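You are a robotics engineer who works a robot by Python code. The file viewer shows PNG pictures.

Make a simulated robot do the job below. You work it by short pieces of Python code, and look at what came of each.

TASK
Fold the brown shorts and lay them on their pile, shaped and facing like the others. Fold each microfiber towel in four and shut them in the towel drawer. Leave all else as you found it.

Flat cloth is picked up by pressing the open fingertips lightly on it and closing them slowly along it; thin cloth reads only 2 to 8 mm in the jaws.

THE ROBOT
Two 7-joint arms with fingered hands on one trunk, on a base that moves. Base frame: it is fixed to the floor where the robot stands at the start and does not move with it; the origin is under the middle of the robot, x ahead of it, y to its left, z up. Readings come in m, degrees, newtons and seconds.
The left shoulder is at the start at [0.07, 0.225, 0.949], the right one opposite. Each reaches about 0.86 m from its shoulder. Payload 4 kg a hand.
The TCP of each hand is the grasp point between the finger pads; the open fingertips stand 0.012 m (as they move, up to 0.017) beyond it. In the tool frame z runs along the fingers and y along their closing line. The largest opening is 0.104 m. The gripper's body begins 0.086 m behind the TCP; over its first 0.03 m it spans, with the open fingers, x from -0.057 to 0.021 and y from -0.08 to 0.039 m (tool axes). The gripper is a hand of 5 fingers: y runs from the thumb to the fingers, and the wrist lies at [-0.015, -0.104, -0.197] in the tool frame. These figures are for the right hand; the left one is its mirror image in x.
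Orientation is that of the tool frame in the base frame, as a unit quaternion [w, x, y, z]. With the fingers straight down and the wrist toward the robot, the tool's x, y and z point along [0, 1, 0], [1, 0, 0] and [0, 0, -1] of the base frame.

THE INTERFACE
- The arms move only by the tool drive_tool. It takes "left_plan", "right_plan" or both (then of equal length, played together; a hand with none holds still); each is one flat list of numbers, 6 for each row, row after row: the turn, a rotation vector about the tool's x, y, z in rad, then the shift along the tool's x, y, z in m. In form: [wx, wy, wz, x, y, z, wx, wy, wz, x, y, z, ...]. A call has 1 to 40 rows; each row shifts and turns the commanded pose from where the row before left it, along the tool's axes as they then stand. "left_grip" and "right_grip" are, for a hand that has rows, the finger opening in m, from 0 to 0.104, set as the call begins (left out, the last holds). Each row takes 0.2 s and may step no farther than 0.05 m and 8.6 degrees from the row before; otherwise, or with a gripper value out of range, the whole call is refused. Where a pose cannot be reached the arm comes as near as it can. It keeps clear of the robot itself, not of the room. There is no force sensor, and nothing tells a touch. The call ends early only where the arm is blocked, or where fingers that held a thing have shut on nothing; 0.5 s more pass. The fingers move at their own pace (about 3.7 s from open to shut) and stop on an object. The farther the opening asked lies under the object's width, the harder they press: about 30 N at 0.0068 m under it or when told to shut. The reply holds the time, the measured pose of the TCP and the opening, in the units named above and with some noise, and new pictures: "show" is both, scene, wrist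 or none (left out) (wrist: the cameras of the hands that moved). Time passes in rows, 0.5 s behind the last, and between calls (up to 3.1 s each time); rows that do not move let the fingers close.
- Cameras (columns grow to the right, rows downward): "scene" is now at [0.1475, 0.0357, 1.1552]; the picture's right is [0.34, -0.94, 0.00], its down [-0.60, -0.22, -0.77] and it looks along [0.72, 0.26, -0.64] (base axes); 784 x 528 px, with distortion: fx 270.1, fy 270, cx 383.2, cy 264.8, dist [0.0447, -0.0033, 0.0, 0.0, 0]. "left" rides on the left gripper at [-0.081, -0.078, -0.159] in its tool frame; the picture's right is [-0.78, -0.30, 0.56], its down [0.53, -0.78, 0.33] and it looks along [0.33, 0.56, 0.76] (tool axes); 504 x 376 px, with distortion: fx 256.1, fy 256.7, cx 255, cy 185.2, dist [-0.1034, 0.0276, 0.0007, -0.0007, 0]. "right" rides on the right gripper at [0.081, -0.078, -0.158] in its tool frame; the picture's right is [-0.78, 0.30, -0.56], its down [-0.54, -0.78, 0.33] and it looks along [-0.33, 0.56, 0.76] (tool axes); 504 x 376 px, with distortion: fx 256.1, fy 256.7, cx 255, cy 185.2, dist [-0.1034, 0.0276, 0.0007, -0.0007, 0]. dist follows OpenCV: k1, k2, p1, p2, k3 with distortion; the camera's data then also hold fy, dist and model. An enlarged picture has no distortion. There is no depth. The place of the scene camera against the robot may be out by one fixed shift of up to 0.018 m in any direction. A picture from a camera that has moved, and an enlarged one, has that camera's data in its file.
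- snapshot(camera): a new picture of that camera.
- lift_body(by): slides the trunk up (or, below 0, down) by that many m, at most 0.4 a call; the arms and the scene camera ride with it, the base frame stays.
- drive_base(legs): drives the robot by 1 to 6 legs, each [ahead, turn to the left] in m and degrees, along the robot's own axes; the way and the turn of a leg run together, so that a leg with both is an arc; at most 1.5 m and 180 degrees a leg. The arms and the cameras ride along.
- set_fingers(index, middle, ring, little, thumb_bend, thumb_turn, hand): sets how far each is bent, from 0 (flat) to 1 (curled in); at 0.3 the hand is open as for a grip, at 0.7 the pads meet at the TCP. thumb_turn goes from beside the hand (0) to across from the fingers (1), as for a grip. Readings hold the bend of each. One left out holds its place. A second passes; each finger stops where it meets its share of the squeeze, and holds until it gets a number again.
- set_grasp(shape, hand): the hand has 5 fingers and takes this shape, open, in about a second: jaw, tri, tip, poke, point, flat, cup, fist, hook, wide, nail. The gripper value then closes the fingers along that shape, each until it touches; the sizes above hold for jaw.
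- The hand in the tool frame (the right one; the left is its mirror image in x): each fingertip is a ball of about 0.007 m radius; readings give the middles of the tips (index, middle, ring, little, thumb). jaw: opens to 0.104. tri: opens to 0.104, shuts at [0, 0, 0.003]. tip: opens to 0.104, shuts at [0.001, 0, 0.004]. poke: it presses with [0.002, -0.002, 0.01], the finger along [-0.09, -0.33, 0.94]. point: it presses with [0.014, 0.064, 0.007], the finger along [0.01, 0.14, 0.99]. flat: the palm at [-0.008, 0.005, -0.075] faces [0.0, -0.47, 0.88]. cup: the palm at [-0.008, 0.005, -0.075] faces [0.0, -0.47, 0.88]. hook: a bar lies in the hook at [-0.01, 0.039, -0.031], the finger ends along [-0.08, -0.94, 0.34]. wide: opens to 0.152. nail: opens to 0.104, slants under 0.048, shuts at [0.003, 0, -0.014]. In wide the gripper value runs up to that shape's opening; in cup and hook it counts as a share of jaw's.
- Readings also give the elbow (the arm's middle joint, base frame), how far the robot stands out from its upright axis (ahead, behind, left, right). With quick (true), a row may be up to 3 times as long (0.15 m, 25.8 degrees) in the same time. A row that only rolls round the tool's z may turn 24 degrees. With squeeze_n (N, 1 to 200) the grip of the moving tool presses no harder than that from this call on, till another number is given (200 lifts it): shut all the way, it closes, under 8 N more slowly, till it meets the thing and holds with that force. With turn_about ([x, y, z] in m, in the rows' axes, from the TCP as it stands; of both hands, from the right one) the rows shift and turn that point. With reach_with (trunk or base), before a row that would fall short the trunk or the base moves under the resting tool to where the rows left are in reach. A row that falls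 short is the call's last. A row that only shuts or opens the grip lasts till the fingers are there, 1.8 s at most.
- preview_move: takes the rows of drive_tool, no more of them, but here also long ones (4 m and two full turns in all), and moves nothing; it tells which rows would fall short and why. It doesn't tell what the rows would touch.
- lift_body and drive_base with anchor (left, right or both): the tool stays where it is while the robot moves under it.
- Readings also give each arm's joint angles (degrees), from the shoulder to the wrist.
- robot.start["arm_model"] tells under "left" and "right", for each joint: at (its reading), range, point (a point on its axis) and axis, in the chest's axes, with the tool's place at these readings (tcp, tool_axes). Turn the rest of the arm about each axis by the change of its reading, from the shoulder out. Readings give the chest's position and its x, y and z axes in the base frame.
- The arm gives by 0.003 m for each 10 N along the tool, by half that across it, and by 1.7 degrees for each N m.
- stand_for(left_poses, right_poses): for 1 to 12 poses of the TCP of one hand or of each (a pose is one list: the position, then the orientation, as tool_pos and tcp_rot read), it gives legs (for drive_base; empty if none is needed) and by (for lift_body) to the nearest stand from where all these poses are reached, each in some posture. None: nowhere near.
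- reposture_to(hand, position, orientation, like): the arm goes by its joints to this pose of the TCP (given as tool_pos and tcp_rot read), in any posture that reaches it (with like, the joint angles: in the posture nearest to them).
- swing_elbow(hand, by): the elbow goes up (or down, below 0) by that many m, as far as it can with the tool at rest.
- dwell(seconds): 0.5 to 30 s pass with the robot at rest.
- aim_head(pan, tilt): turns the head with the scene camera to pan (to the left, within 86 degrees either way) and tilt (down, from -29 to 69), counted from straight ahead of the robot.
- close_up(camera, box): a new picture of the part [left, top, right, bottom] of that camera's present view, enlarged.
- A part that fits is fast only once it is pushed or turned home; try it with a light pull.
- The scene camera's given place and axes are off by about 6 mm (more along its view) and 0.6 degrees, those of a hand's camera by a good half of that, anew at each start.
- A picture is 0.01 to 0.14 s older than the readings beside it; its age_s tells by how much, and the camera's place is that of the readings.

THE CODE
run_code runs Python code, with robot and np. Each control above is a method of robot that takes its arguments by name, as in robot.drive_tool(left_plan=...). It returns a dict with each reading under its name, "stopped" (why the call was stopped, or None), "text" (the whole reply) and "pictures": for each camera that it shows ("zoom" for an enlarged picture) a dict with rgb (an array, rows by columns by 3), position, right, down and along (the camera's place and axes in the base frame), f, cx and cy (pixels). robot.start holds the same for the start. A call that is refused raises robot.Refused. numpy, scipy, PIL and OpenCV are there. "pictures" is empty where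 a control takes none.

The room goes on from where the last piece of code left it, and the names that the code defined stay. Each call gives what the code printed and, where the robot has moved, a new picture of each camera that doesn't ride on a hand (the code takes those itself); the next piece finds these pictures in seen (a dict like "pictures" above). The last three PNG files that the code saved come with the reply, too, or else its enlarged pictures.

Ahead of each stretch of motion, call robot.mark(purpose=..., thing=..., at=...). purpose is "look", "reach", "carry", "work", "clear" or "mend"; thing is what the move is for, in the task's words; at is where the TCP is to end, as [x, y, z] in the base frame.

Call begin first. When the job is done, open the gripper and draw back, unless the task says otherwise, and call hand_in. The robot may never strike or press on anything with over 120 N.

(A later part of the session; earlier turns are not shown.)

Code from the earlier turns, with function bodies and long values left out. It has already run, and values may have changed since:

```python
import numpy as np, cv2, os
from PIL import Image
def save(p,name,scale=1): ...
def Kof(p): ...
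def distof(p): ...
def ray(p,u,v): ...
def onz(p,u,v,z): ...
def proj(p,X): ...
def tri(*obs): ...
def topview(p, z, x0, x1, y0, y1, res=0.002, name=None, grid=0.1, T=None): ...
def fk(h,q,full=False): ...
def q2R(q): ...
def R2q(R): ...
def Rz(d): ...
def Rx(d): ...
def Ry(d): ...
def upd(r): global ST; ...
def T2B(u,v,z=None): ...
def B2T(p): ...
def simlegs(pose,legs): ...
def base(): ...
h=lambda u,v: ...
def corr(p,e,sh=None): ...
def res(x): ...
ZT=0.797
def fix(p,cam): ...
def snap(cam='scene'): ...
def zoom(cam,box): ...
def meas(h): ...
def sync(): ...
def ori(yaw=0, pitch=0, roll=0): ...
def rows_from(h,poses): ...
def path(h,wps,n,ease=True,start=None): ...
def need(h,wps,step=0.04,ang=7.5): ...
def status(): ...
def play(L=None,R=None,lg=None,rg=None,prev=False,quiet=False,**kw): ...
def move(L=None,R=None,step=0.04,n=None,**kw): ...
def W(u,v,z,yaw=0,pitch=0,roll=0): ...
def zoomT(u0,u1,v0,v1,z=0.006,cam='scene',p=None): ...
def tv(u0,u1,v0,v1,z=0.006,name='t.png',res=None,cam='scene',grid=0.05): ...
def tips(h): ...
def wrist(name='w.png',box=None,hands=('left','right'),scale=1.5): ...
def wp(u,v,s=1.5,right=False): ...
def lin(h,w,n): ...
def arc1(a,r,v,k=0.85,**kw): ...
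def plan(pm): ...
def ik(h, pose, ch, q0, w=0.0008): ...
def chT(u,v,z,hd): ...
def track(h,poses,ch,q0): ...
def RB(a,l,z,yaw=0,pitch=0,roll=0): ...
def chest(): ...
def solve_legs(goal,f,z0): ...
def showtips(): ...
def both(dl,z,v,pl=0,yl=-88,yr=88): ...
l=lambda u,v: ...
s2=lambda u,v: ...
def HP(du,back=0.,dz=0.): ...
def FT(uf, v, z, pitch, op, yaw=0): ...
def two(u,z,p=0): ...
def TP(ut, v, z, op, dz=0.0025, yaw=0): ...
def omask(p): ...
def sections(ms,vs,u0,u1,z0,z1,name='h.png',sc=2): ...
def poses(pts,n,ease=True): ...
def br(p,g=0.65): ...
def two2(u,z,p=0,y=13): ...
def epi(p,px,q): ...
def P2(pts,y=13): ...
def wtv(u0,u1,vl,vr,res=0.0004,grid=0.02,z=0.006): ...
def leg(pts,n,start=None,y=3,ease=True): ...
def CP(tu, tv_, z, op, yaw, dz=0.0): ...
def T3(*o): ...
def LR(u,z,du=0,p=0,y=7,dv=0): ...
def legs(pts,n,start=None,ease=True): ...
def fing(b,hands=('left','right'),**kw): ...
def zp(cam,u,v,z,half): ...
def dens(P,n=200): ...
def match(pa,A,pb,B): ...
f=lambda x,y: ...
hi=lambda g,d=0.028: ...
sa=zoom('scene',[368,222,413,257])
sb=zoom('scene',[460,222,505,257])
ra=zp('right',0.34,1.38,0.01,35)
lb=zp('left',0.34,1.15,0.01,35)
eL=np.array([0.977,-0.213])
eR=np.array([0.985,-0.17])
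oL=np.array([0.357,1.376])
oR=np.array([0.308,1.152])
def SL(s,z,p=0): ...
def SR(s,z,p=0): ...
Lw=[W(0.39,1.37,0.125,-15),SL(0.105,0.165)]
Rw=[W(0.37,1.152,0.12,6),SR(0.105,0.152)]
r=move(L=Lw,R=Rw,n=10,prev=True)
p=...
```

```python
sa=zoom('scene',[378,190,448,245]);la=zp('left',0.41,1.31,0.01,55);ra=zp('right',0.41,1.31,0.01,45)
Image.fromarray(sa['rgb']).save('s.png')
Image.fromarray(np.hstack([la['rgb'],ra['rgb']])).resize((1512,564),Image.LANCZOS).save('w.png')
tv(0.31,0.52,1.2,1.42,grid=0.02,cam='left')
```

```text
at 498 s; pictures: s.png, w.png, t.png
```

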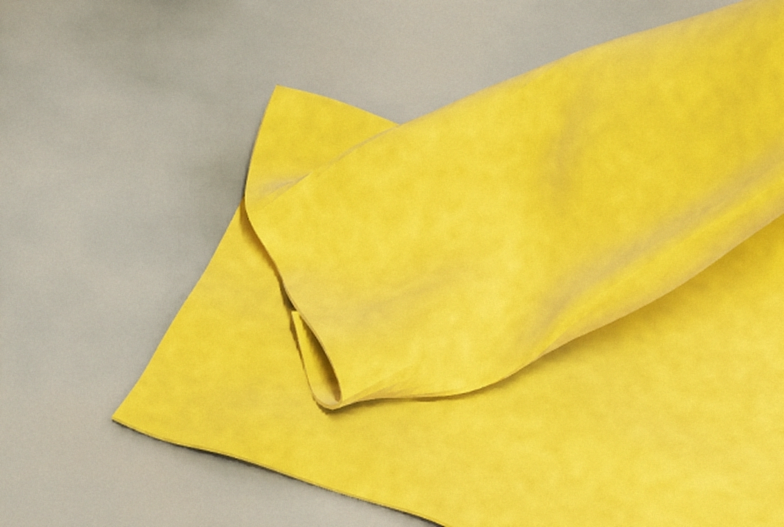

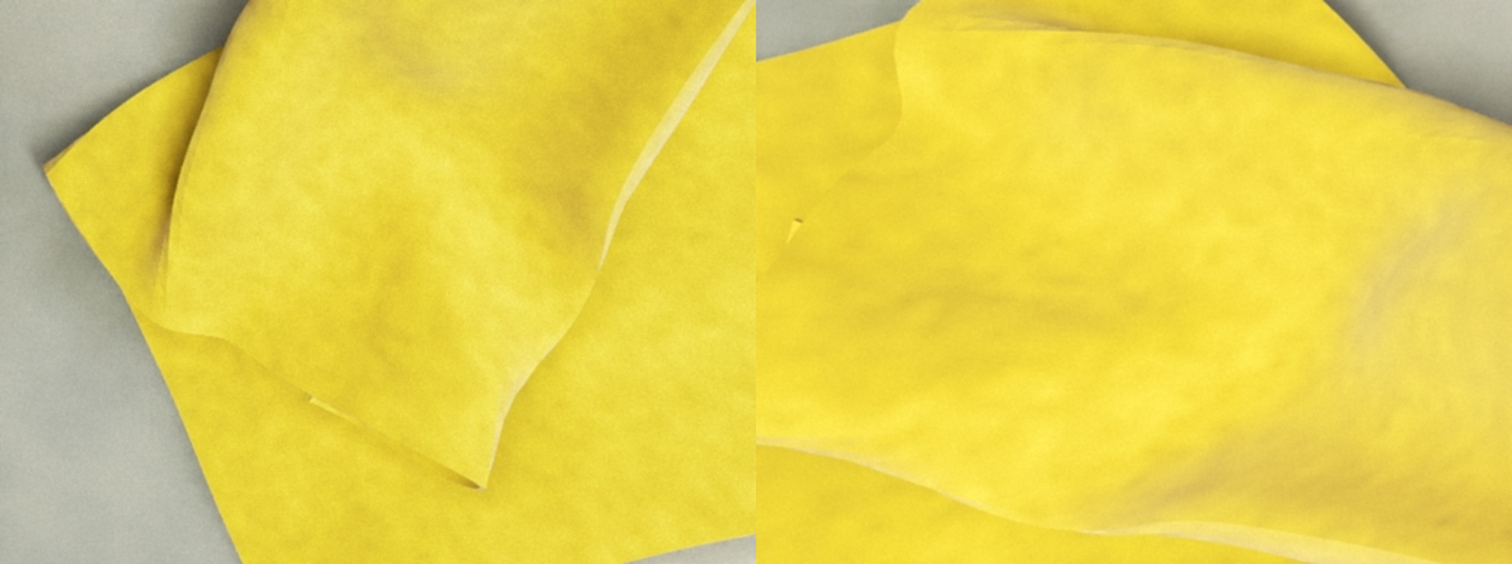

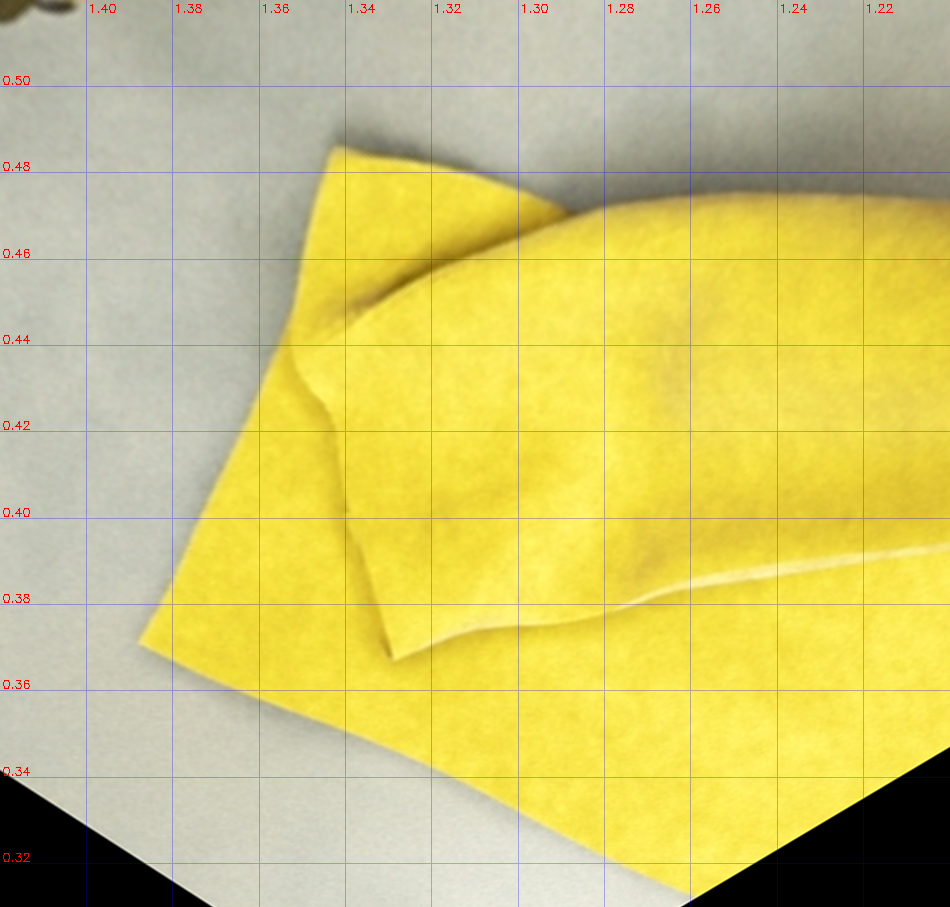

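```python
gL=TP(0.357,1.306,0.0045,0.053,0.003,3)
print(B2T(gL[0])-[0,0,ZT])
Lw=[W(0.41,1.33,0.10,-8),hi(gL,0.035),gL]
r=move(L=Lw,n=11,prev=True)
if 'every row is in reach' in r['text']:
    robot.mark(purpose='mend',thing='yellow microfiber towel',at=[float(x) for x in gL[0]])
    move(L=Lw,n=11,lg=0.053);showtips()
    p=zoom('left',[190,130,400,290]);Image.fromarray(p['rgb']).resize((1008,752),Image.LANCZOS).save('w.png')
    ra=zp('right',0.39,1.31,0.01,45);Image.fromarray(ra['rgb']).resize((1008,752),Image.LANCZOS).save('t.png')
    sa=zoom('scene',[378,190,448,245]);Image.fromarray(sa['rgb']).save('s.png')
```

```text
[0.3908 1.3078 0.016 ]
every row is in reach
left fingertips at the last pose, as now bent (base frame): [[0.87, 1.301, 0.809], [0.867, 1.317, 0.81], [0.864, 1.333, 0.813], [0.862, 1.349, 0.825], [0.851, 1.303, 0.81]]
left T [0.3901 1.3075 0.8135] err [-0.0007 -0.0002  0.0005] ang 0.2 open 0.0527 bend [0.5, 0.5, 0.5, 0.5, 0.5, 1.0] q [75.2, 1.7, -93.9, 75.0, 37.0, -76.8, 86.2] elb [0.1829 1.6087 1.053 ]
right T [0.4109 1.1339 0.9491] err [-0.0005 -0.0003  0.0001] ang 0.4 open 0.0009 bend [0.7, 0.71, 0.72, 0.72, 0.69, 1.0] q [91.0, 52.8, -90.2, 97.4, 63.0, -64.5, 50.1] elb [0.0675 0.9201 1.143 ]
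t 500.6 stopped None base [-0.2102  1.4     1.1391] hdg -1.2
left [[0.4235 1.3032 0.0067]
 [0.4237 1.32   0.0074]
 [0.4223 1.3363 0.0111]
 [0.3551 1.3059 0.0059]] [[-0.0061, 0.0329, 0.0042], [0.0106, 0.0341, 0.0035], [0.027, 0.0337, -0.0002], [0.0418, 0.0361, -0.0118], [0.0003, -0.0352, 0.0022]]
right [[0.418  1.1397 0.1414]
 [0.4156 1.1226 0.142 ]
 [0.411  1.1058 0.1451]
 [0.4007 1.1341 0.1421]] [[0.0058, 0.0071, 0.0038], [-0.0113, 0.0047, 0.0031], [-0.0281, 0.0002, -0.0001], [-0.0419, 0.0014, -0.0119], [0.0002, -0.0102, 0.0029]]
at 501 s; pictures: scene, w.png, t.png, s.png
```

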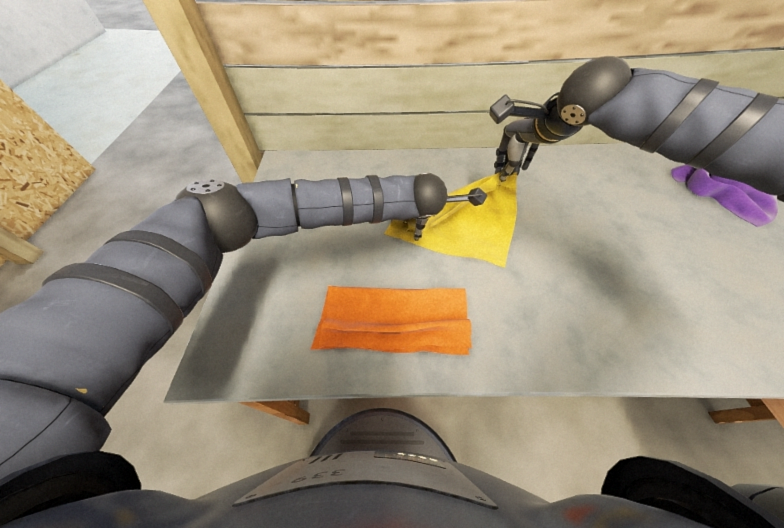

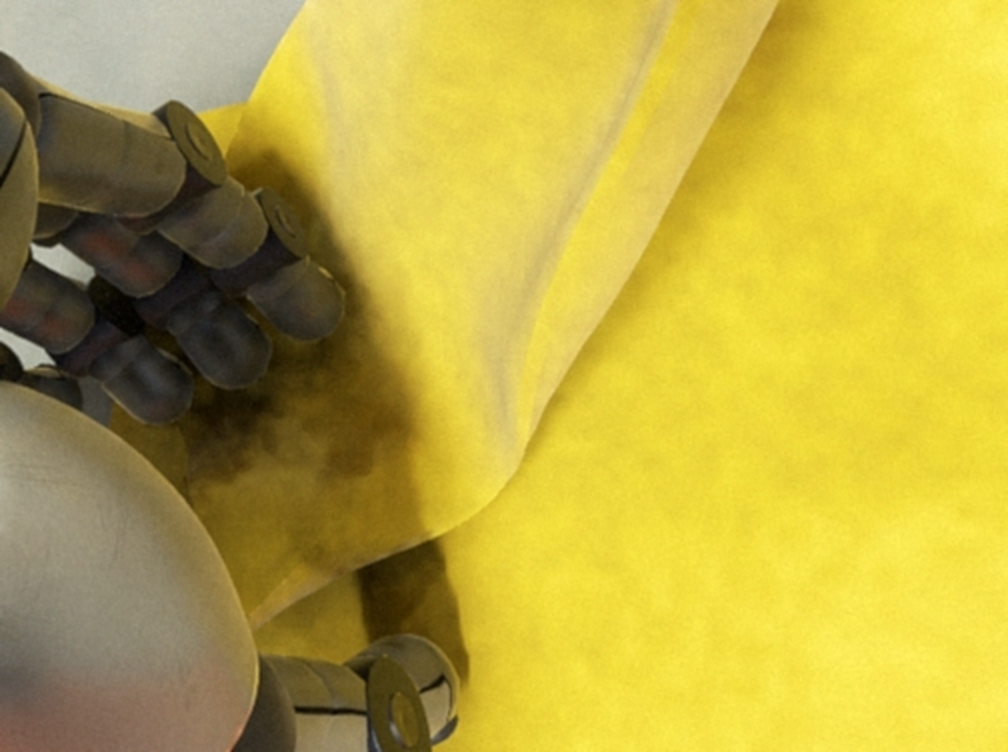

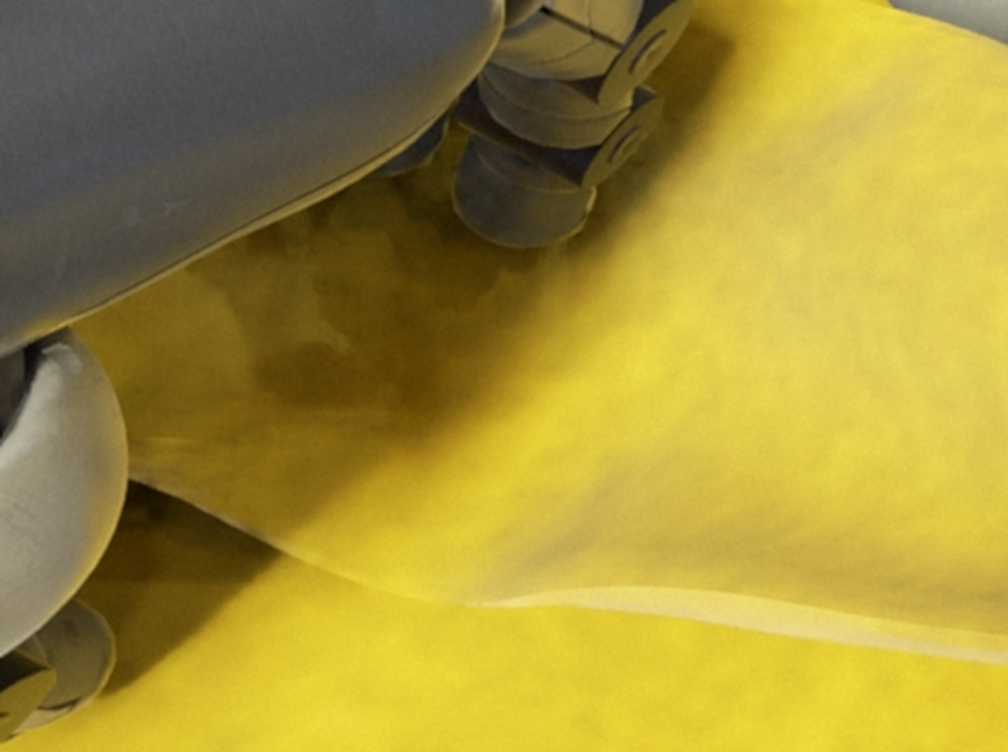

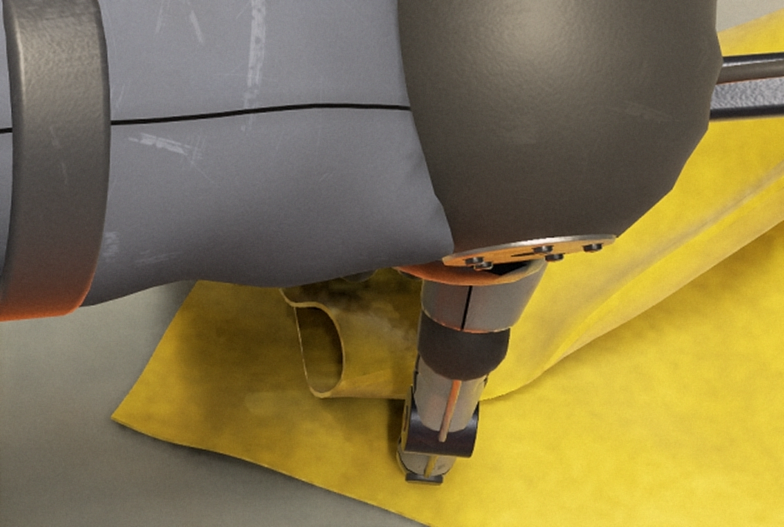

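```python
gL2=(gL[0]+T2B(-0.006,0,0.0015)-T2B(0,0,0),gL[1])
play(lin('left',gL2,3)+[gL2]*7,lg=0.003);showtips()
p=zoom('left',[190,130,400,290]);Image.fromarray(p['rgb']).resize((1008,752),Image.LANCZOS).save('w.png')
ra=zp('right',0.39,1.31,0.01,45);Image.fromarray(ra['rgb']).resize((1008,752),Image.LANCZOS).save('t.png')
sa=zoom('scene',[378,190,448,245]);Image.fromarray(sa['rgb']).save('s.png')
```

```text
left T [0.385  1.3078 0.8145] err [ 0.0002 -0.      0.    ] ang 0.1 open 0.0028 bend [0.68, 0.69, 0.71, 0.71, 0.68, 1.0] q [75.1, 2.1, -93.9, 76.4, 36.7, -77.7, 87.0] elb [0.1822 1.6108 1.053 ]
right T [0.4109 1.1339 0.9491] err [-0.0005 -0.0003  0.0001] ang 0.4 open 0.0009 bend [0.7, 0.71, 0.72, 0.72, 0.69, 1.0] q [91.0, 52.8, -90.2, 97.4, 63.0, -64.5, 50.1] elb [0.0675 0.9201 1.143 ]
t 503.1 stopped None base [-0.2102  1.4     1.1391] hdg -1.2
left [[0.3955 1.302  0.0071]
 [0.3932 1.319  0.0065]
 [0.3866 1.3351 0.0098]
 [0.3768 1.3074 0.0082]] [[-0.0063, 0.01, 0.0038], [0.0108, 0.0086, 0.0044], [0.0272, 0.003, 0.0009], [0.0425, 0.0047, -0.0122], [0.0001, -0.0083, 0.0019]]
right [[0.418  1.1397 0.1414]
 [0.4156 1.1226 0.142 ]
 [0.411  1.1058 0.1451]
 [0.4007 1.1341 0.1421]] [[0.0058, 0.0071, 0.0038], [-0.0113, 0.0047, 0.0031], [-0.0281, 0.0002, -0.0001], [-0.0419, 0.0014, -0.0119], [0.0002, -0.0102, 0.0029]]
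at 503 s; pictures: scene, w.png, t.png, s.png
```

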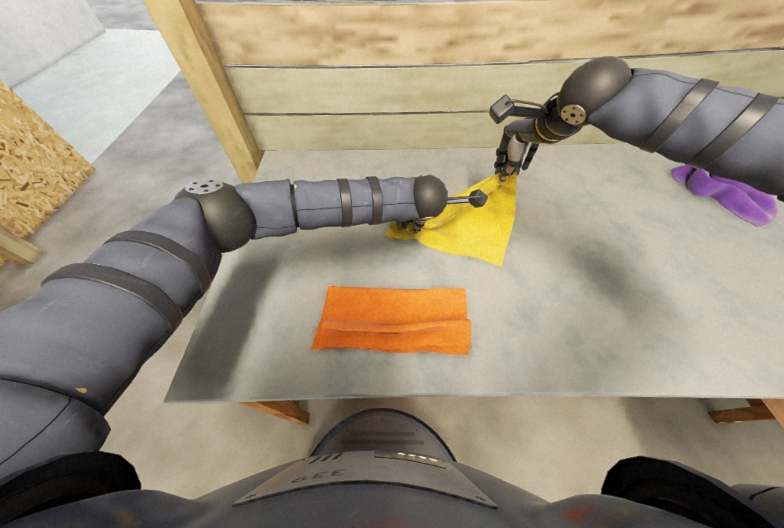

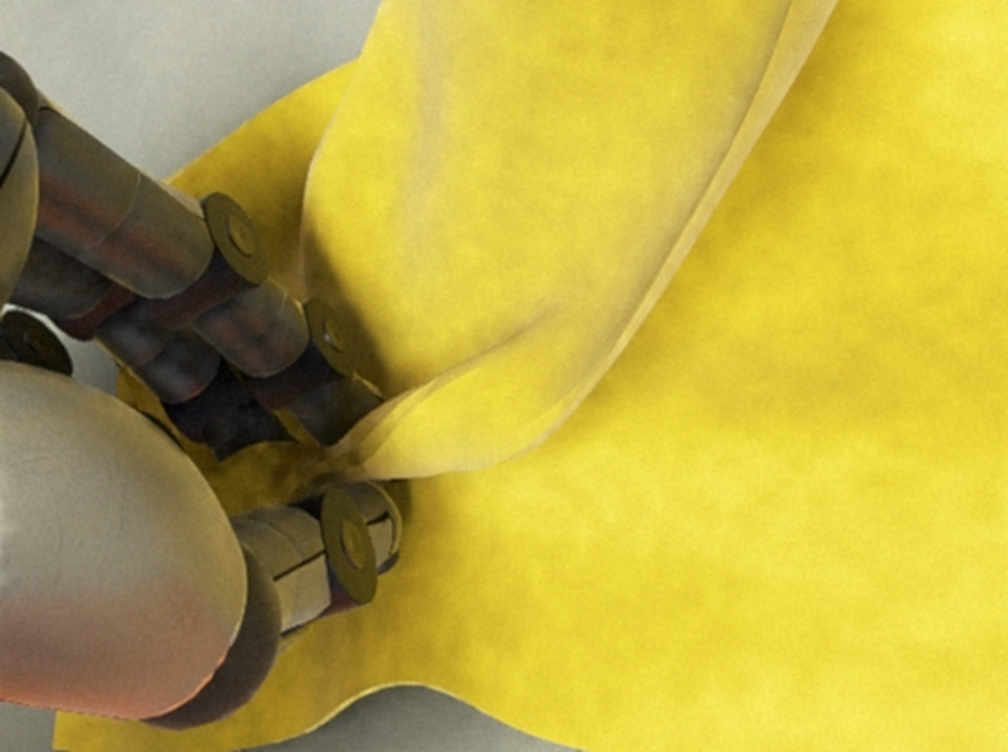

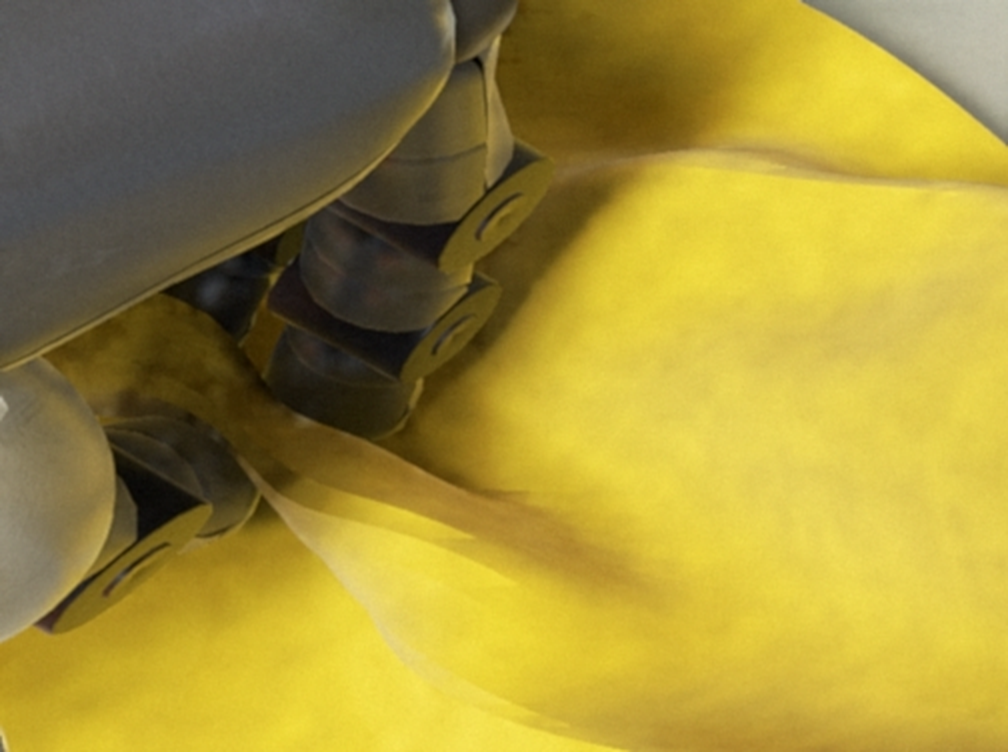

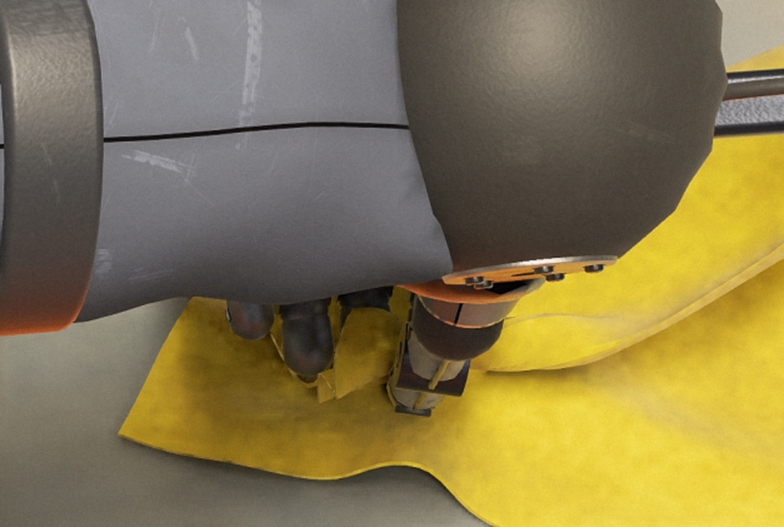

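```python
Lw=[W(0.388,1.312,0.045,0),W(0.405,1.345,0.095,-9)]
r=move(L=Lw,n=7,prev=True)
if 'every row is in reach' in r['text']:
    move(L=Lw,n=7);showtips()
    wrist('w.png')
    p=zoom('scene',[360,135,530,275]);Image.fromarray(p['rgb']).save('s.png')
```

```text
every row is in reach
left fingertips at the last pose, as now bent (base frame): [[0.878, 1.338, 0.888], [0.878, 1.355, 0.888], [0.872, 1.371, 0.891], [0.873, 1.387, 0.903], [0.86, 1.344, 0.89]]
left T [0.4051 1.3453 0.8912] err [ 0.0001  0.0003 -0.0008] ang 0.2 open 0.0006 bend [0.68, 0.69, 0.72, 0.72, 0.69, 1.0] q [82.3, 11.4, -88.3, 82.4, 48.4, -73.5, 68.4] elb [0.1889 1.6644 1.096 ]
right T [0.4112 1.134  0.949 ] err [-0.0002 -0.0002 -0.    ] ang 0.4 open 0.0009 bend [0.7, 0.71, 0.72, 0.72, 0.69, 1.0] q [91.0, 52.8, -90.2, 97.3, 63.1, -64.5, 50.0] elb [0.0675 0.9201 1.143 ]
t 504.9 stopped None base [-0.2101  1.4003  1.1388] hdg -1.2
left [[0.4116 1.3383 0.0825]
 [0.4142 1.3556 0.0828]
 [0.4101 1.3715 0.0876]
 [0.3928 1.3469 0.0837]] [[-0.0059, 0.0075, 0.0047], [0.0116, 0.0074, 0.0044], [0.0267, 0.0009, -0.0004], [0.0427, 0.0031, -0.0119], [-0.0003, -0.0124, 0.0035]]
right [[0.4183 1.1397 0.1412]
 [0.4159 1.1226 0.1419]
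 [0.4113 1.1058 0.1451]
 [0.401  1.1342 0.142 ]] [[0.0058, 0.0071, 0.0038], [-0.0113, 0.0047, 0.0031], [-0.0281, 0.0002, -0.0001], [-0.0419, 0.0014, -0.0119], [0.0002, -0.0102, 0.0029]]
at 505 s; pictures: scene, w.png, s.png
```

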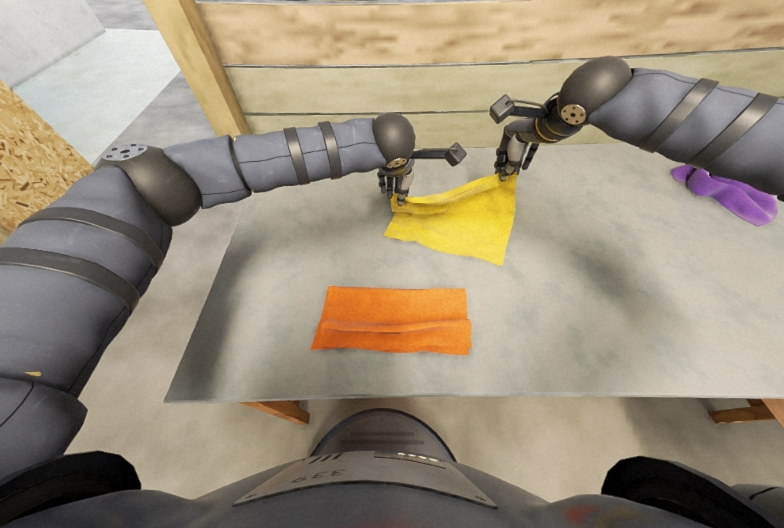

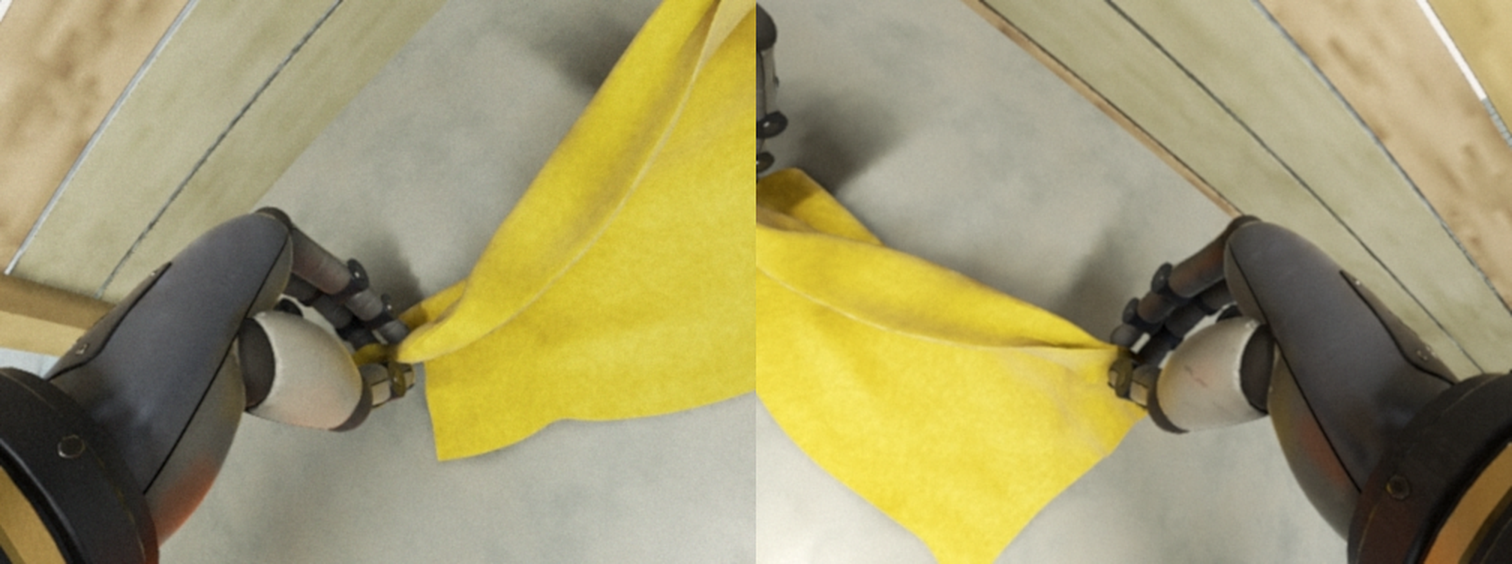

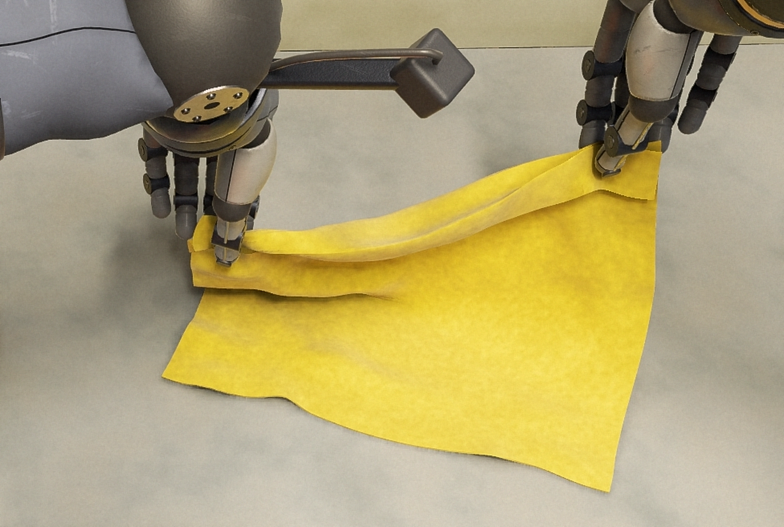

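```python
vL,vR=1.378,1.146
Lw=[W(0.43,1.365,0.17,-8,3),W(0.48,vL,0.26,-7,8),W(0.545,vL,0.285,-7,12)]
Rw=[W(0.435,1.138,0.205,3,3),W(0.48,vR,0.275,7,8),W(0.545,vR,0.30,7,12)]
Lp,Rp=path('left',Lw,14),path('right',Rw,14)
print(np.round([np.linalg.norm(a[0]-b[0]) for a,b in zip(Lp,Rp)],3))
r=play(Lp,Rp,prev=True)
if 'every row is in reach' in r['text']:
    robot.mark(purpose='work',thing='yellow microfiber towel',at=[float(x) for x in Rw[-1][0]])
    play(Lp,Rp)
    wrist('w.png')
    p=zoom('scene',[340,80,540,240]);Image.fromarray(p['rgb']).save('s.png')
```

```text
[0.22  0.222 0.225 0.228 0.23  0.232 0.232 0.232 0.232 0.233 0.233 0.233
 0.233 0.232]
every row is in reach
left fingertips at the last pose, as now bent (base frame): [[1.012, 1.391, 1.078], [1.01, 1.408, 1.079], [1.003, 1.424, 1.082], [1.002, 1.44, 1.094], [0.992, 1.396, 1.075]]
right fingertips at the last pose, as now bent (base frame): [[1.041, 1.174, 1.094], [1.043, 1.157, 1.094], [1.042, 1.139, 1.097], [1.045, 1.126, 1.109], [1.026, 1.164, 1.092]]
left T [0.545  1.379  1.0813] err [ 0.      0.001  -0.0007] ang 0.3 open 0.0006 bend [0.68, 0.69, 0.72, 0.72, 0.69, 1.0] q [97.1, 4.9, -79.9, 52.4, 55.9, -66.1, 45.5] elb [0.1907 1.6278 1.184 ]
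right T [0.5441 1.1465 1.097 ] err [-0.0009  0.0005  0.    ] ang 0.2 open 0.0009 bend [0.7, 0.71, 0.72, 0.72, 0.69, 1.0] q [99.5, 35.7, -82.9, 63.4, 73.4, -58.7, 23.1] elb [0.1285 0.9931 1.189 ]
t 508.6 stopped None base [-0.2102  1.4004  1.1398] hdg -1.2
at 509 s; pictures: scene, w.png, s.png
```

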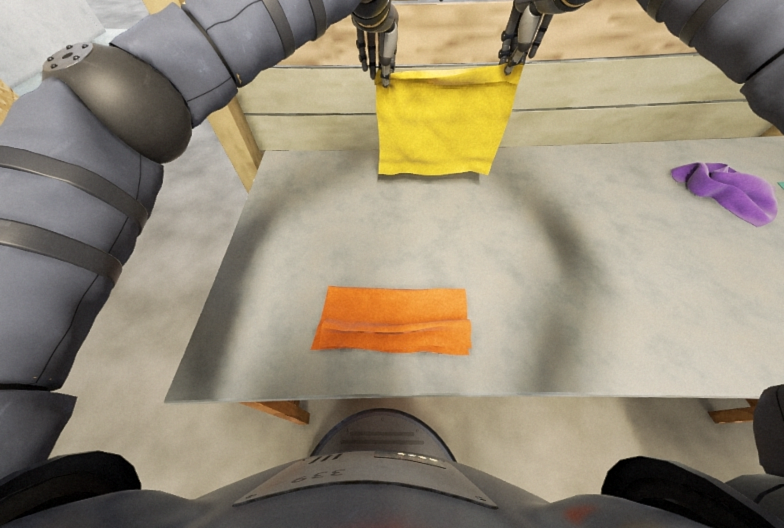

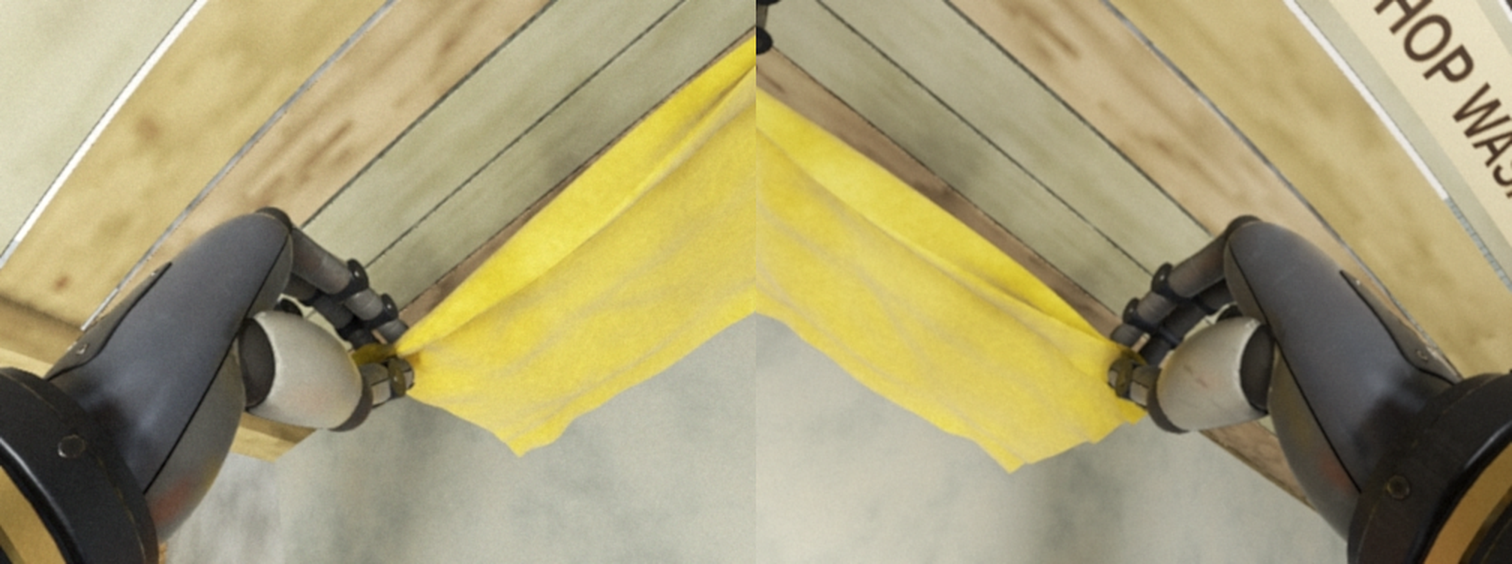

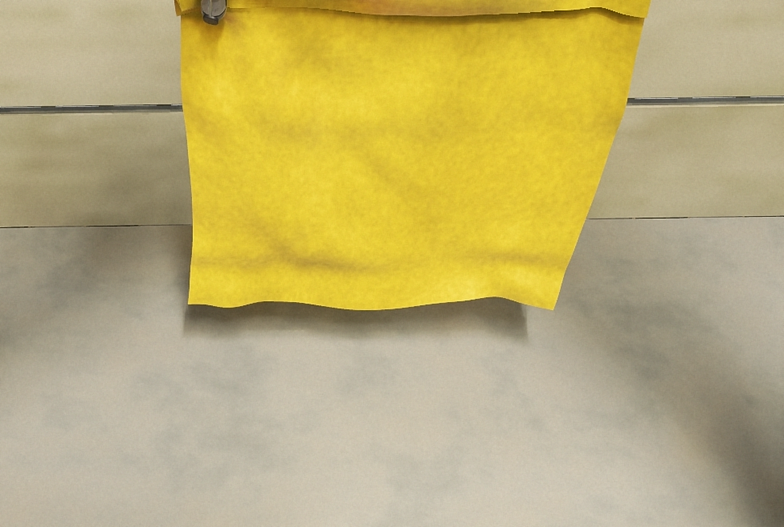

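```python
pl=snap('left');pr=snap('right')
print('LL',T3((p,189,304),(pl,519/1.5,457/1.5)))
print('LR',T3((p,554,310),(pr,(1011-756)/1.5,472/1.5)))
p2=zoom('scene',[360,50,540,120]);Image.fromarray(p2['rgb']).save('s.png')
```

```text
LL (array([0.5397, 1.4012, 0.0557]), array([0.0002, 0.0002]))
LR (array([0.5444, 1.1011, 0.0431]), array([0.0001, 0.0001]))
at 509 s; pictures: s.png
```

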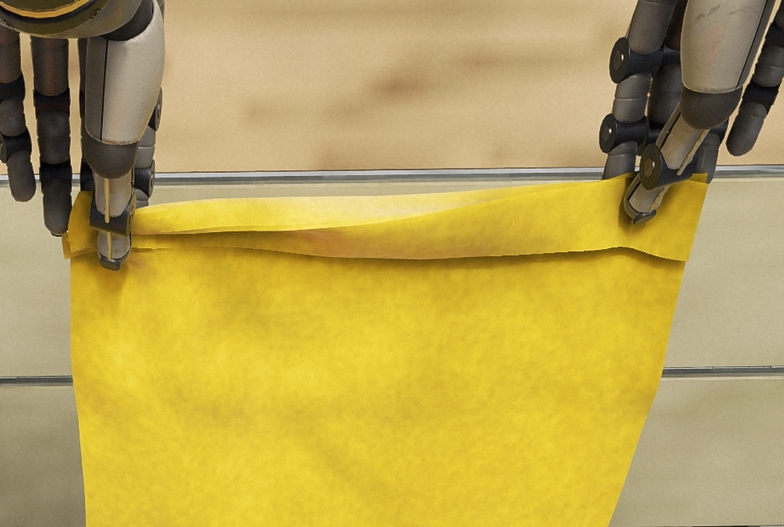

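```python
Lw=[W(0.543,vL,0.245,-7,12),W(0.525,vL,0.208,-7,11),W(0.485,vL,0.185,-7,8),W(0.41,vL,0.112,-7,4),W(0.332,vL,0.032,-7,0)]
Rw=[W(0.543,vR,0.272,7,12),W(0.525,vR,0.236,7,11),W(0.485,vR,0.213,7,8),W(0.405,vR,0.135,7,4),W(0.305,vR,0.033,7,0)]
Lp,Rp=path('left',Lw,22),path('right',Rw,22)
print(np.round([np.linalg.norm(a[0]-b[0]) for a,b in zip(Lp,Rp)],3))
r=play(Lp,Rp,prev=True)
if 'every row is in reach' in r['text']:
    robot.mark(purpose='work',thing='yellow microfiber towel',at=[float(x) for x in Rw[-1][0]])
    play(Lp,Rp)
    wrist('w.png');tv(0.22,0.58,1.06,1.46,grid=0.02)
```

```text
[0.232 0.232 0.232 0.232 0.232 0.233 0.233 0.234 0.233 0.233 0.233 0.233
 0.233 0.233 0.233 0.233 0.233 0.233 0.233 0.233 0.234 0.234]
every row is in reach
left fingertips at the last pose, as now bent (base frame): [[0.8, 1.36, 0.824], [0.799, 1.377, 0.825], [0.792, 1.393, 0.829], [0.794, 1.409, 0.841], [0.78, 1.366, 0.825]]
right fingertips at the last pose, as now bent (base frame): [[0.803, 1.14, 0.826], [0.805, 1.123, 0.826], [0.805, 1.105, 0.83], [0.81, 1.092, 0.842], [0.788, 1.129, 0.827]]
left T [0.3326 1.378  0.8285] err [ 0.0006 -0.     -0.0005] ang 0.3 open 0.0006 bend [0.68, 0.69, 0.72, 0.72, 0.69, 1.0] q [75.5, 19.2, -93.2, 100.2, 38.0, -77.5, 82.0] elb [0.1729 1.7081 1.059 ]
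right T [0.3047 1.1461 0.8299] err [-0.0003  0.0001 -0.0001] ang 0.4 open 0.0009 bend [0.7, 0.71, 0.72, 0.72, 0.69, 1.0] q [77.1, 63.6, -96.0, 116.9, 44.2, -54.6, 61.0] elb [0.0109 0.8848 1.101 ]
t 514.3 stopped None base [-0.2101  1.4001  1.1396] hdg -1.2
at 514 s; pictures: scene, w.png, t.png
```

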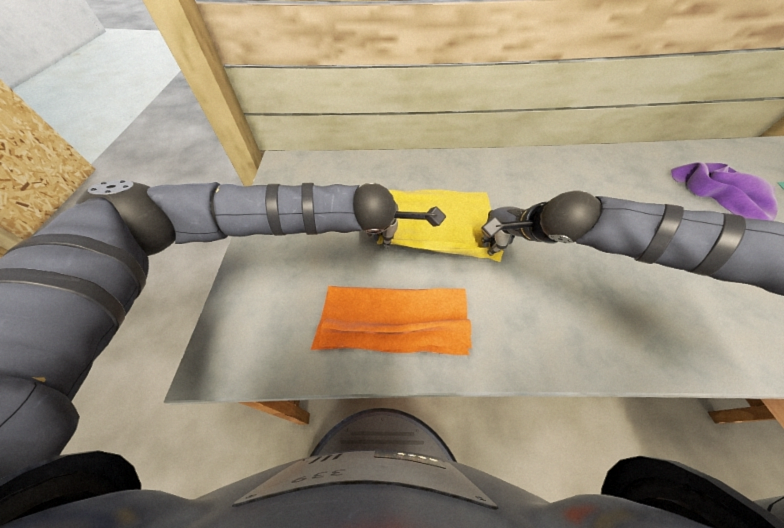

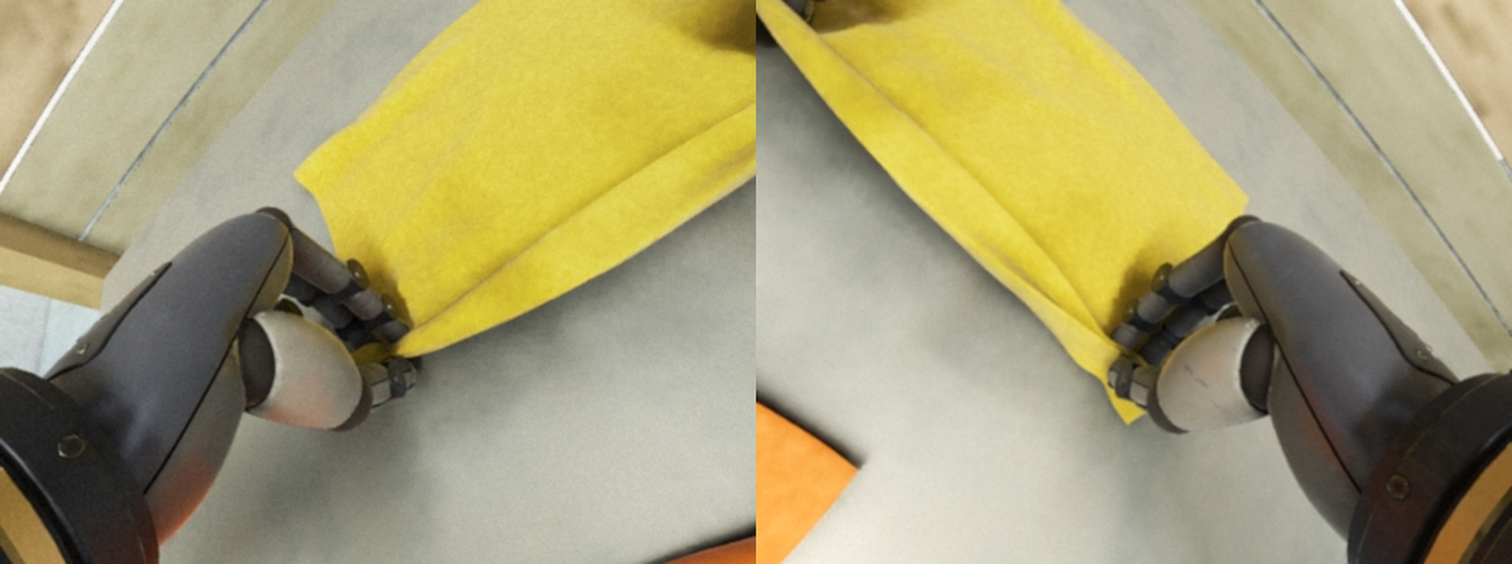

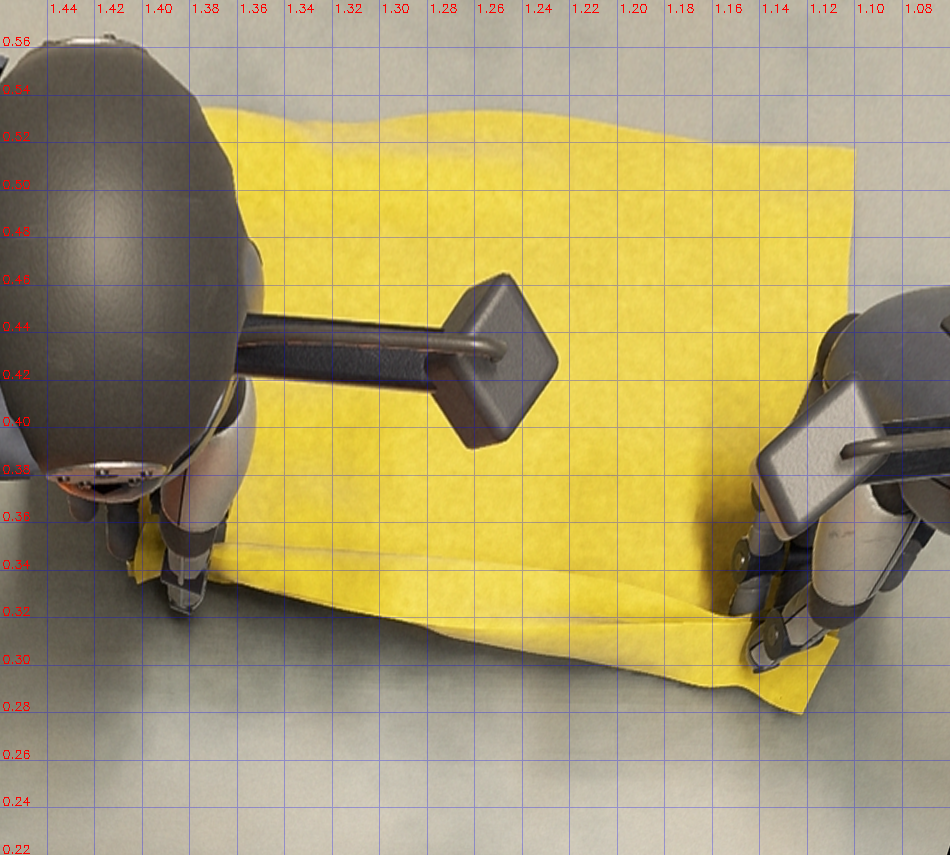

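```python
robot.mark(purpose='clear',thing='yellow microfiber towel',at=[float(x) for x in W(0.373,1.13,0.07,2)[0]])
L1=lin('left',W(0.322,vL,0.034,-7,0),5);R1=lin('right',W(0.298,vR,0.034,7,0),5)
L2=path('left',[W(0.325,vL,0.075,-5),W(0.385,1.378,0.085,-3)],7,start=L1[-1]);R2=path('right',[W(0.303,vR,0.075,5),W(0.372,1.132,0.085,3)],7,start=R1[-1])
play(L1+L2,R1+R2,lg=0.05,rg=0.05)
tv(0.22,0.58,1.06,1.46,grid=0.02)
wtv(0.24,0.56,(1.28,1.45),(1.07,1.24),res=0.00035)
wrist('s.png')
```

```text
left T [0.386  1.3788 0.8814] err [ 0.001   0.0008 -0.0006] ang 0.1 open 0.0474 bend [0.51, 0.51, 0.5, 0.51, 0.51, 1.0] q [80.7, 16.5, -88.4, 90.7, 45.2, -78.5, 76.1] elb [0.183  1.6935 1.087 ]
right T [0.3718 1.1317 0.882 ] err [-0.0002 -0.0003  0.    ] ang 0.3 open 0.049 bend [0.51, 0.5, 0.51, 0.51, 0.51, 1.0] q [84.3, 58.1, -93.0, 105.0, 56.1, -58.0, 53.1] elb [0.0416 0.9016 1.118 ]
t 517.2 stopped None base [-0.21    1.4001  1.138 ] hdg -1.2
at 517 s; pictures: scene, t.png, w.png, s.png
```

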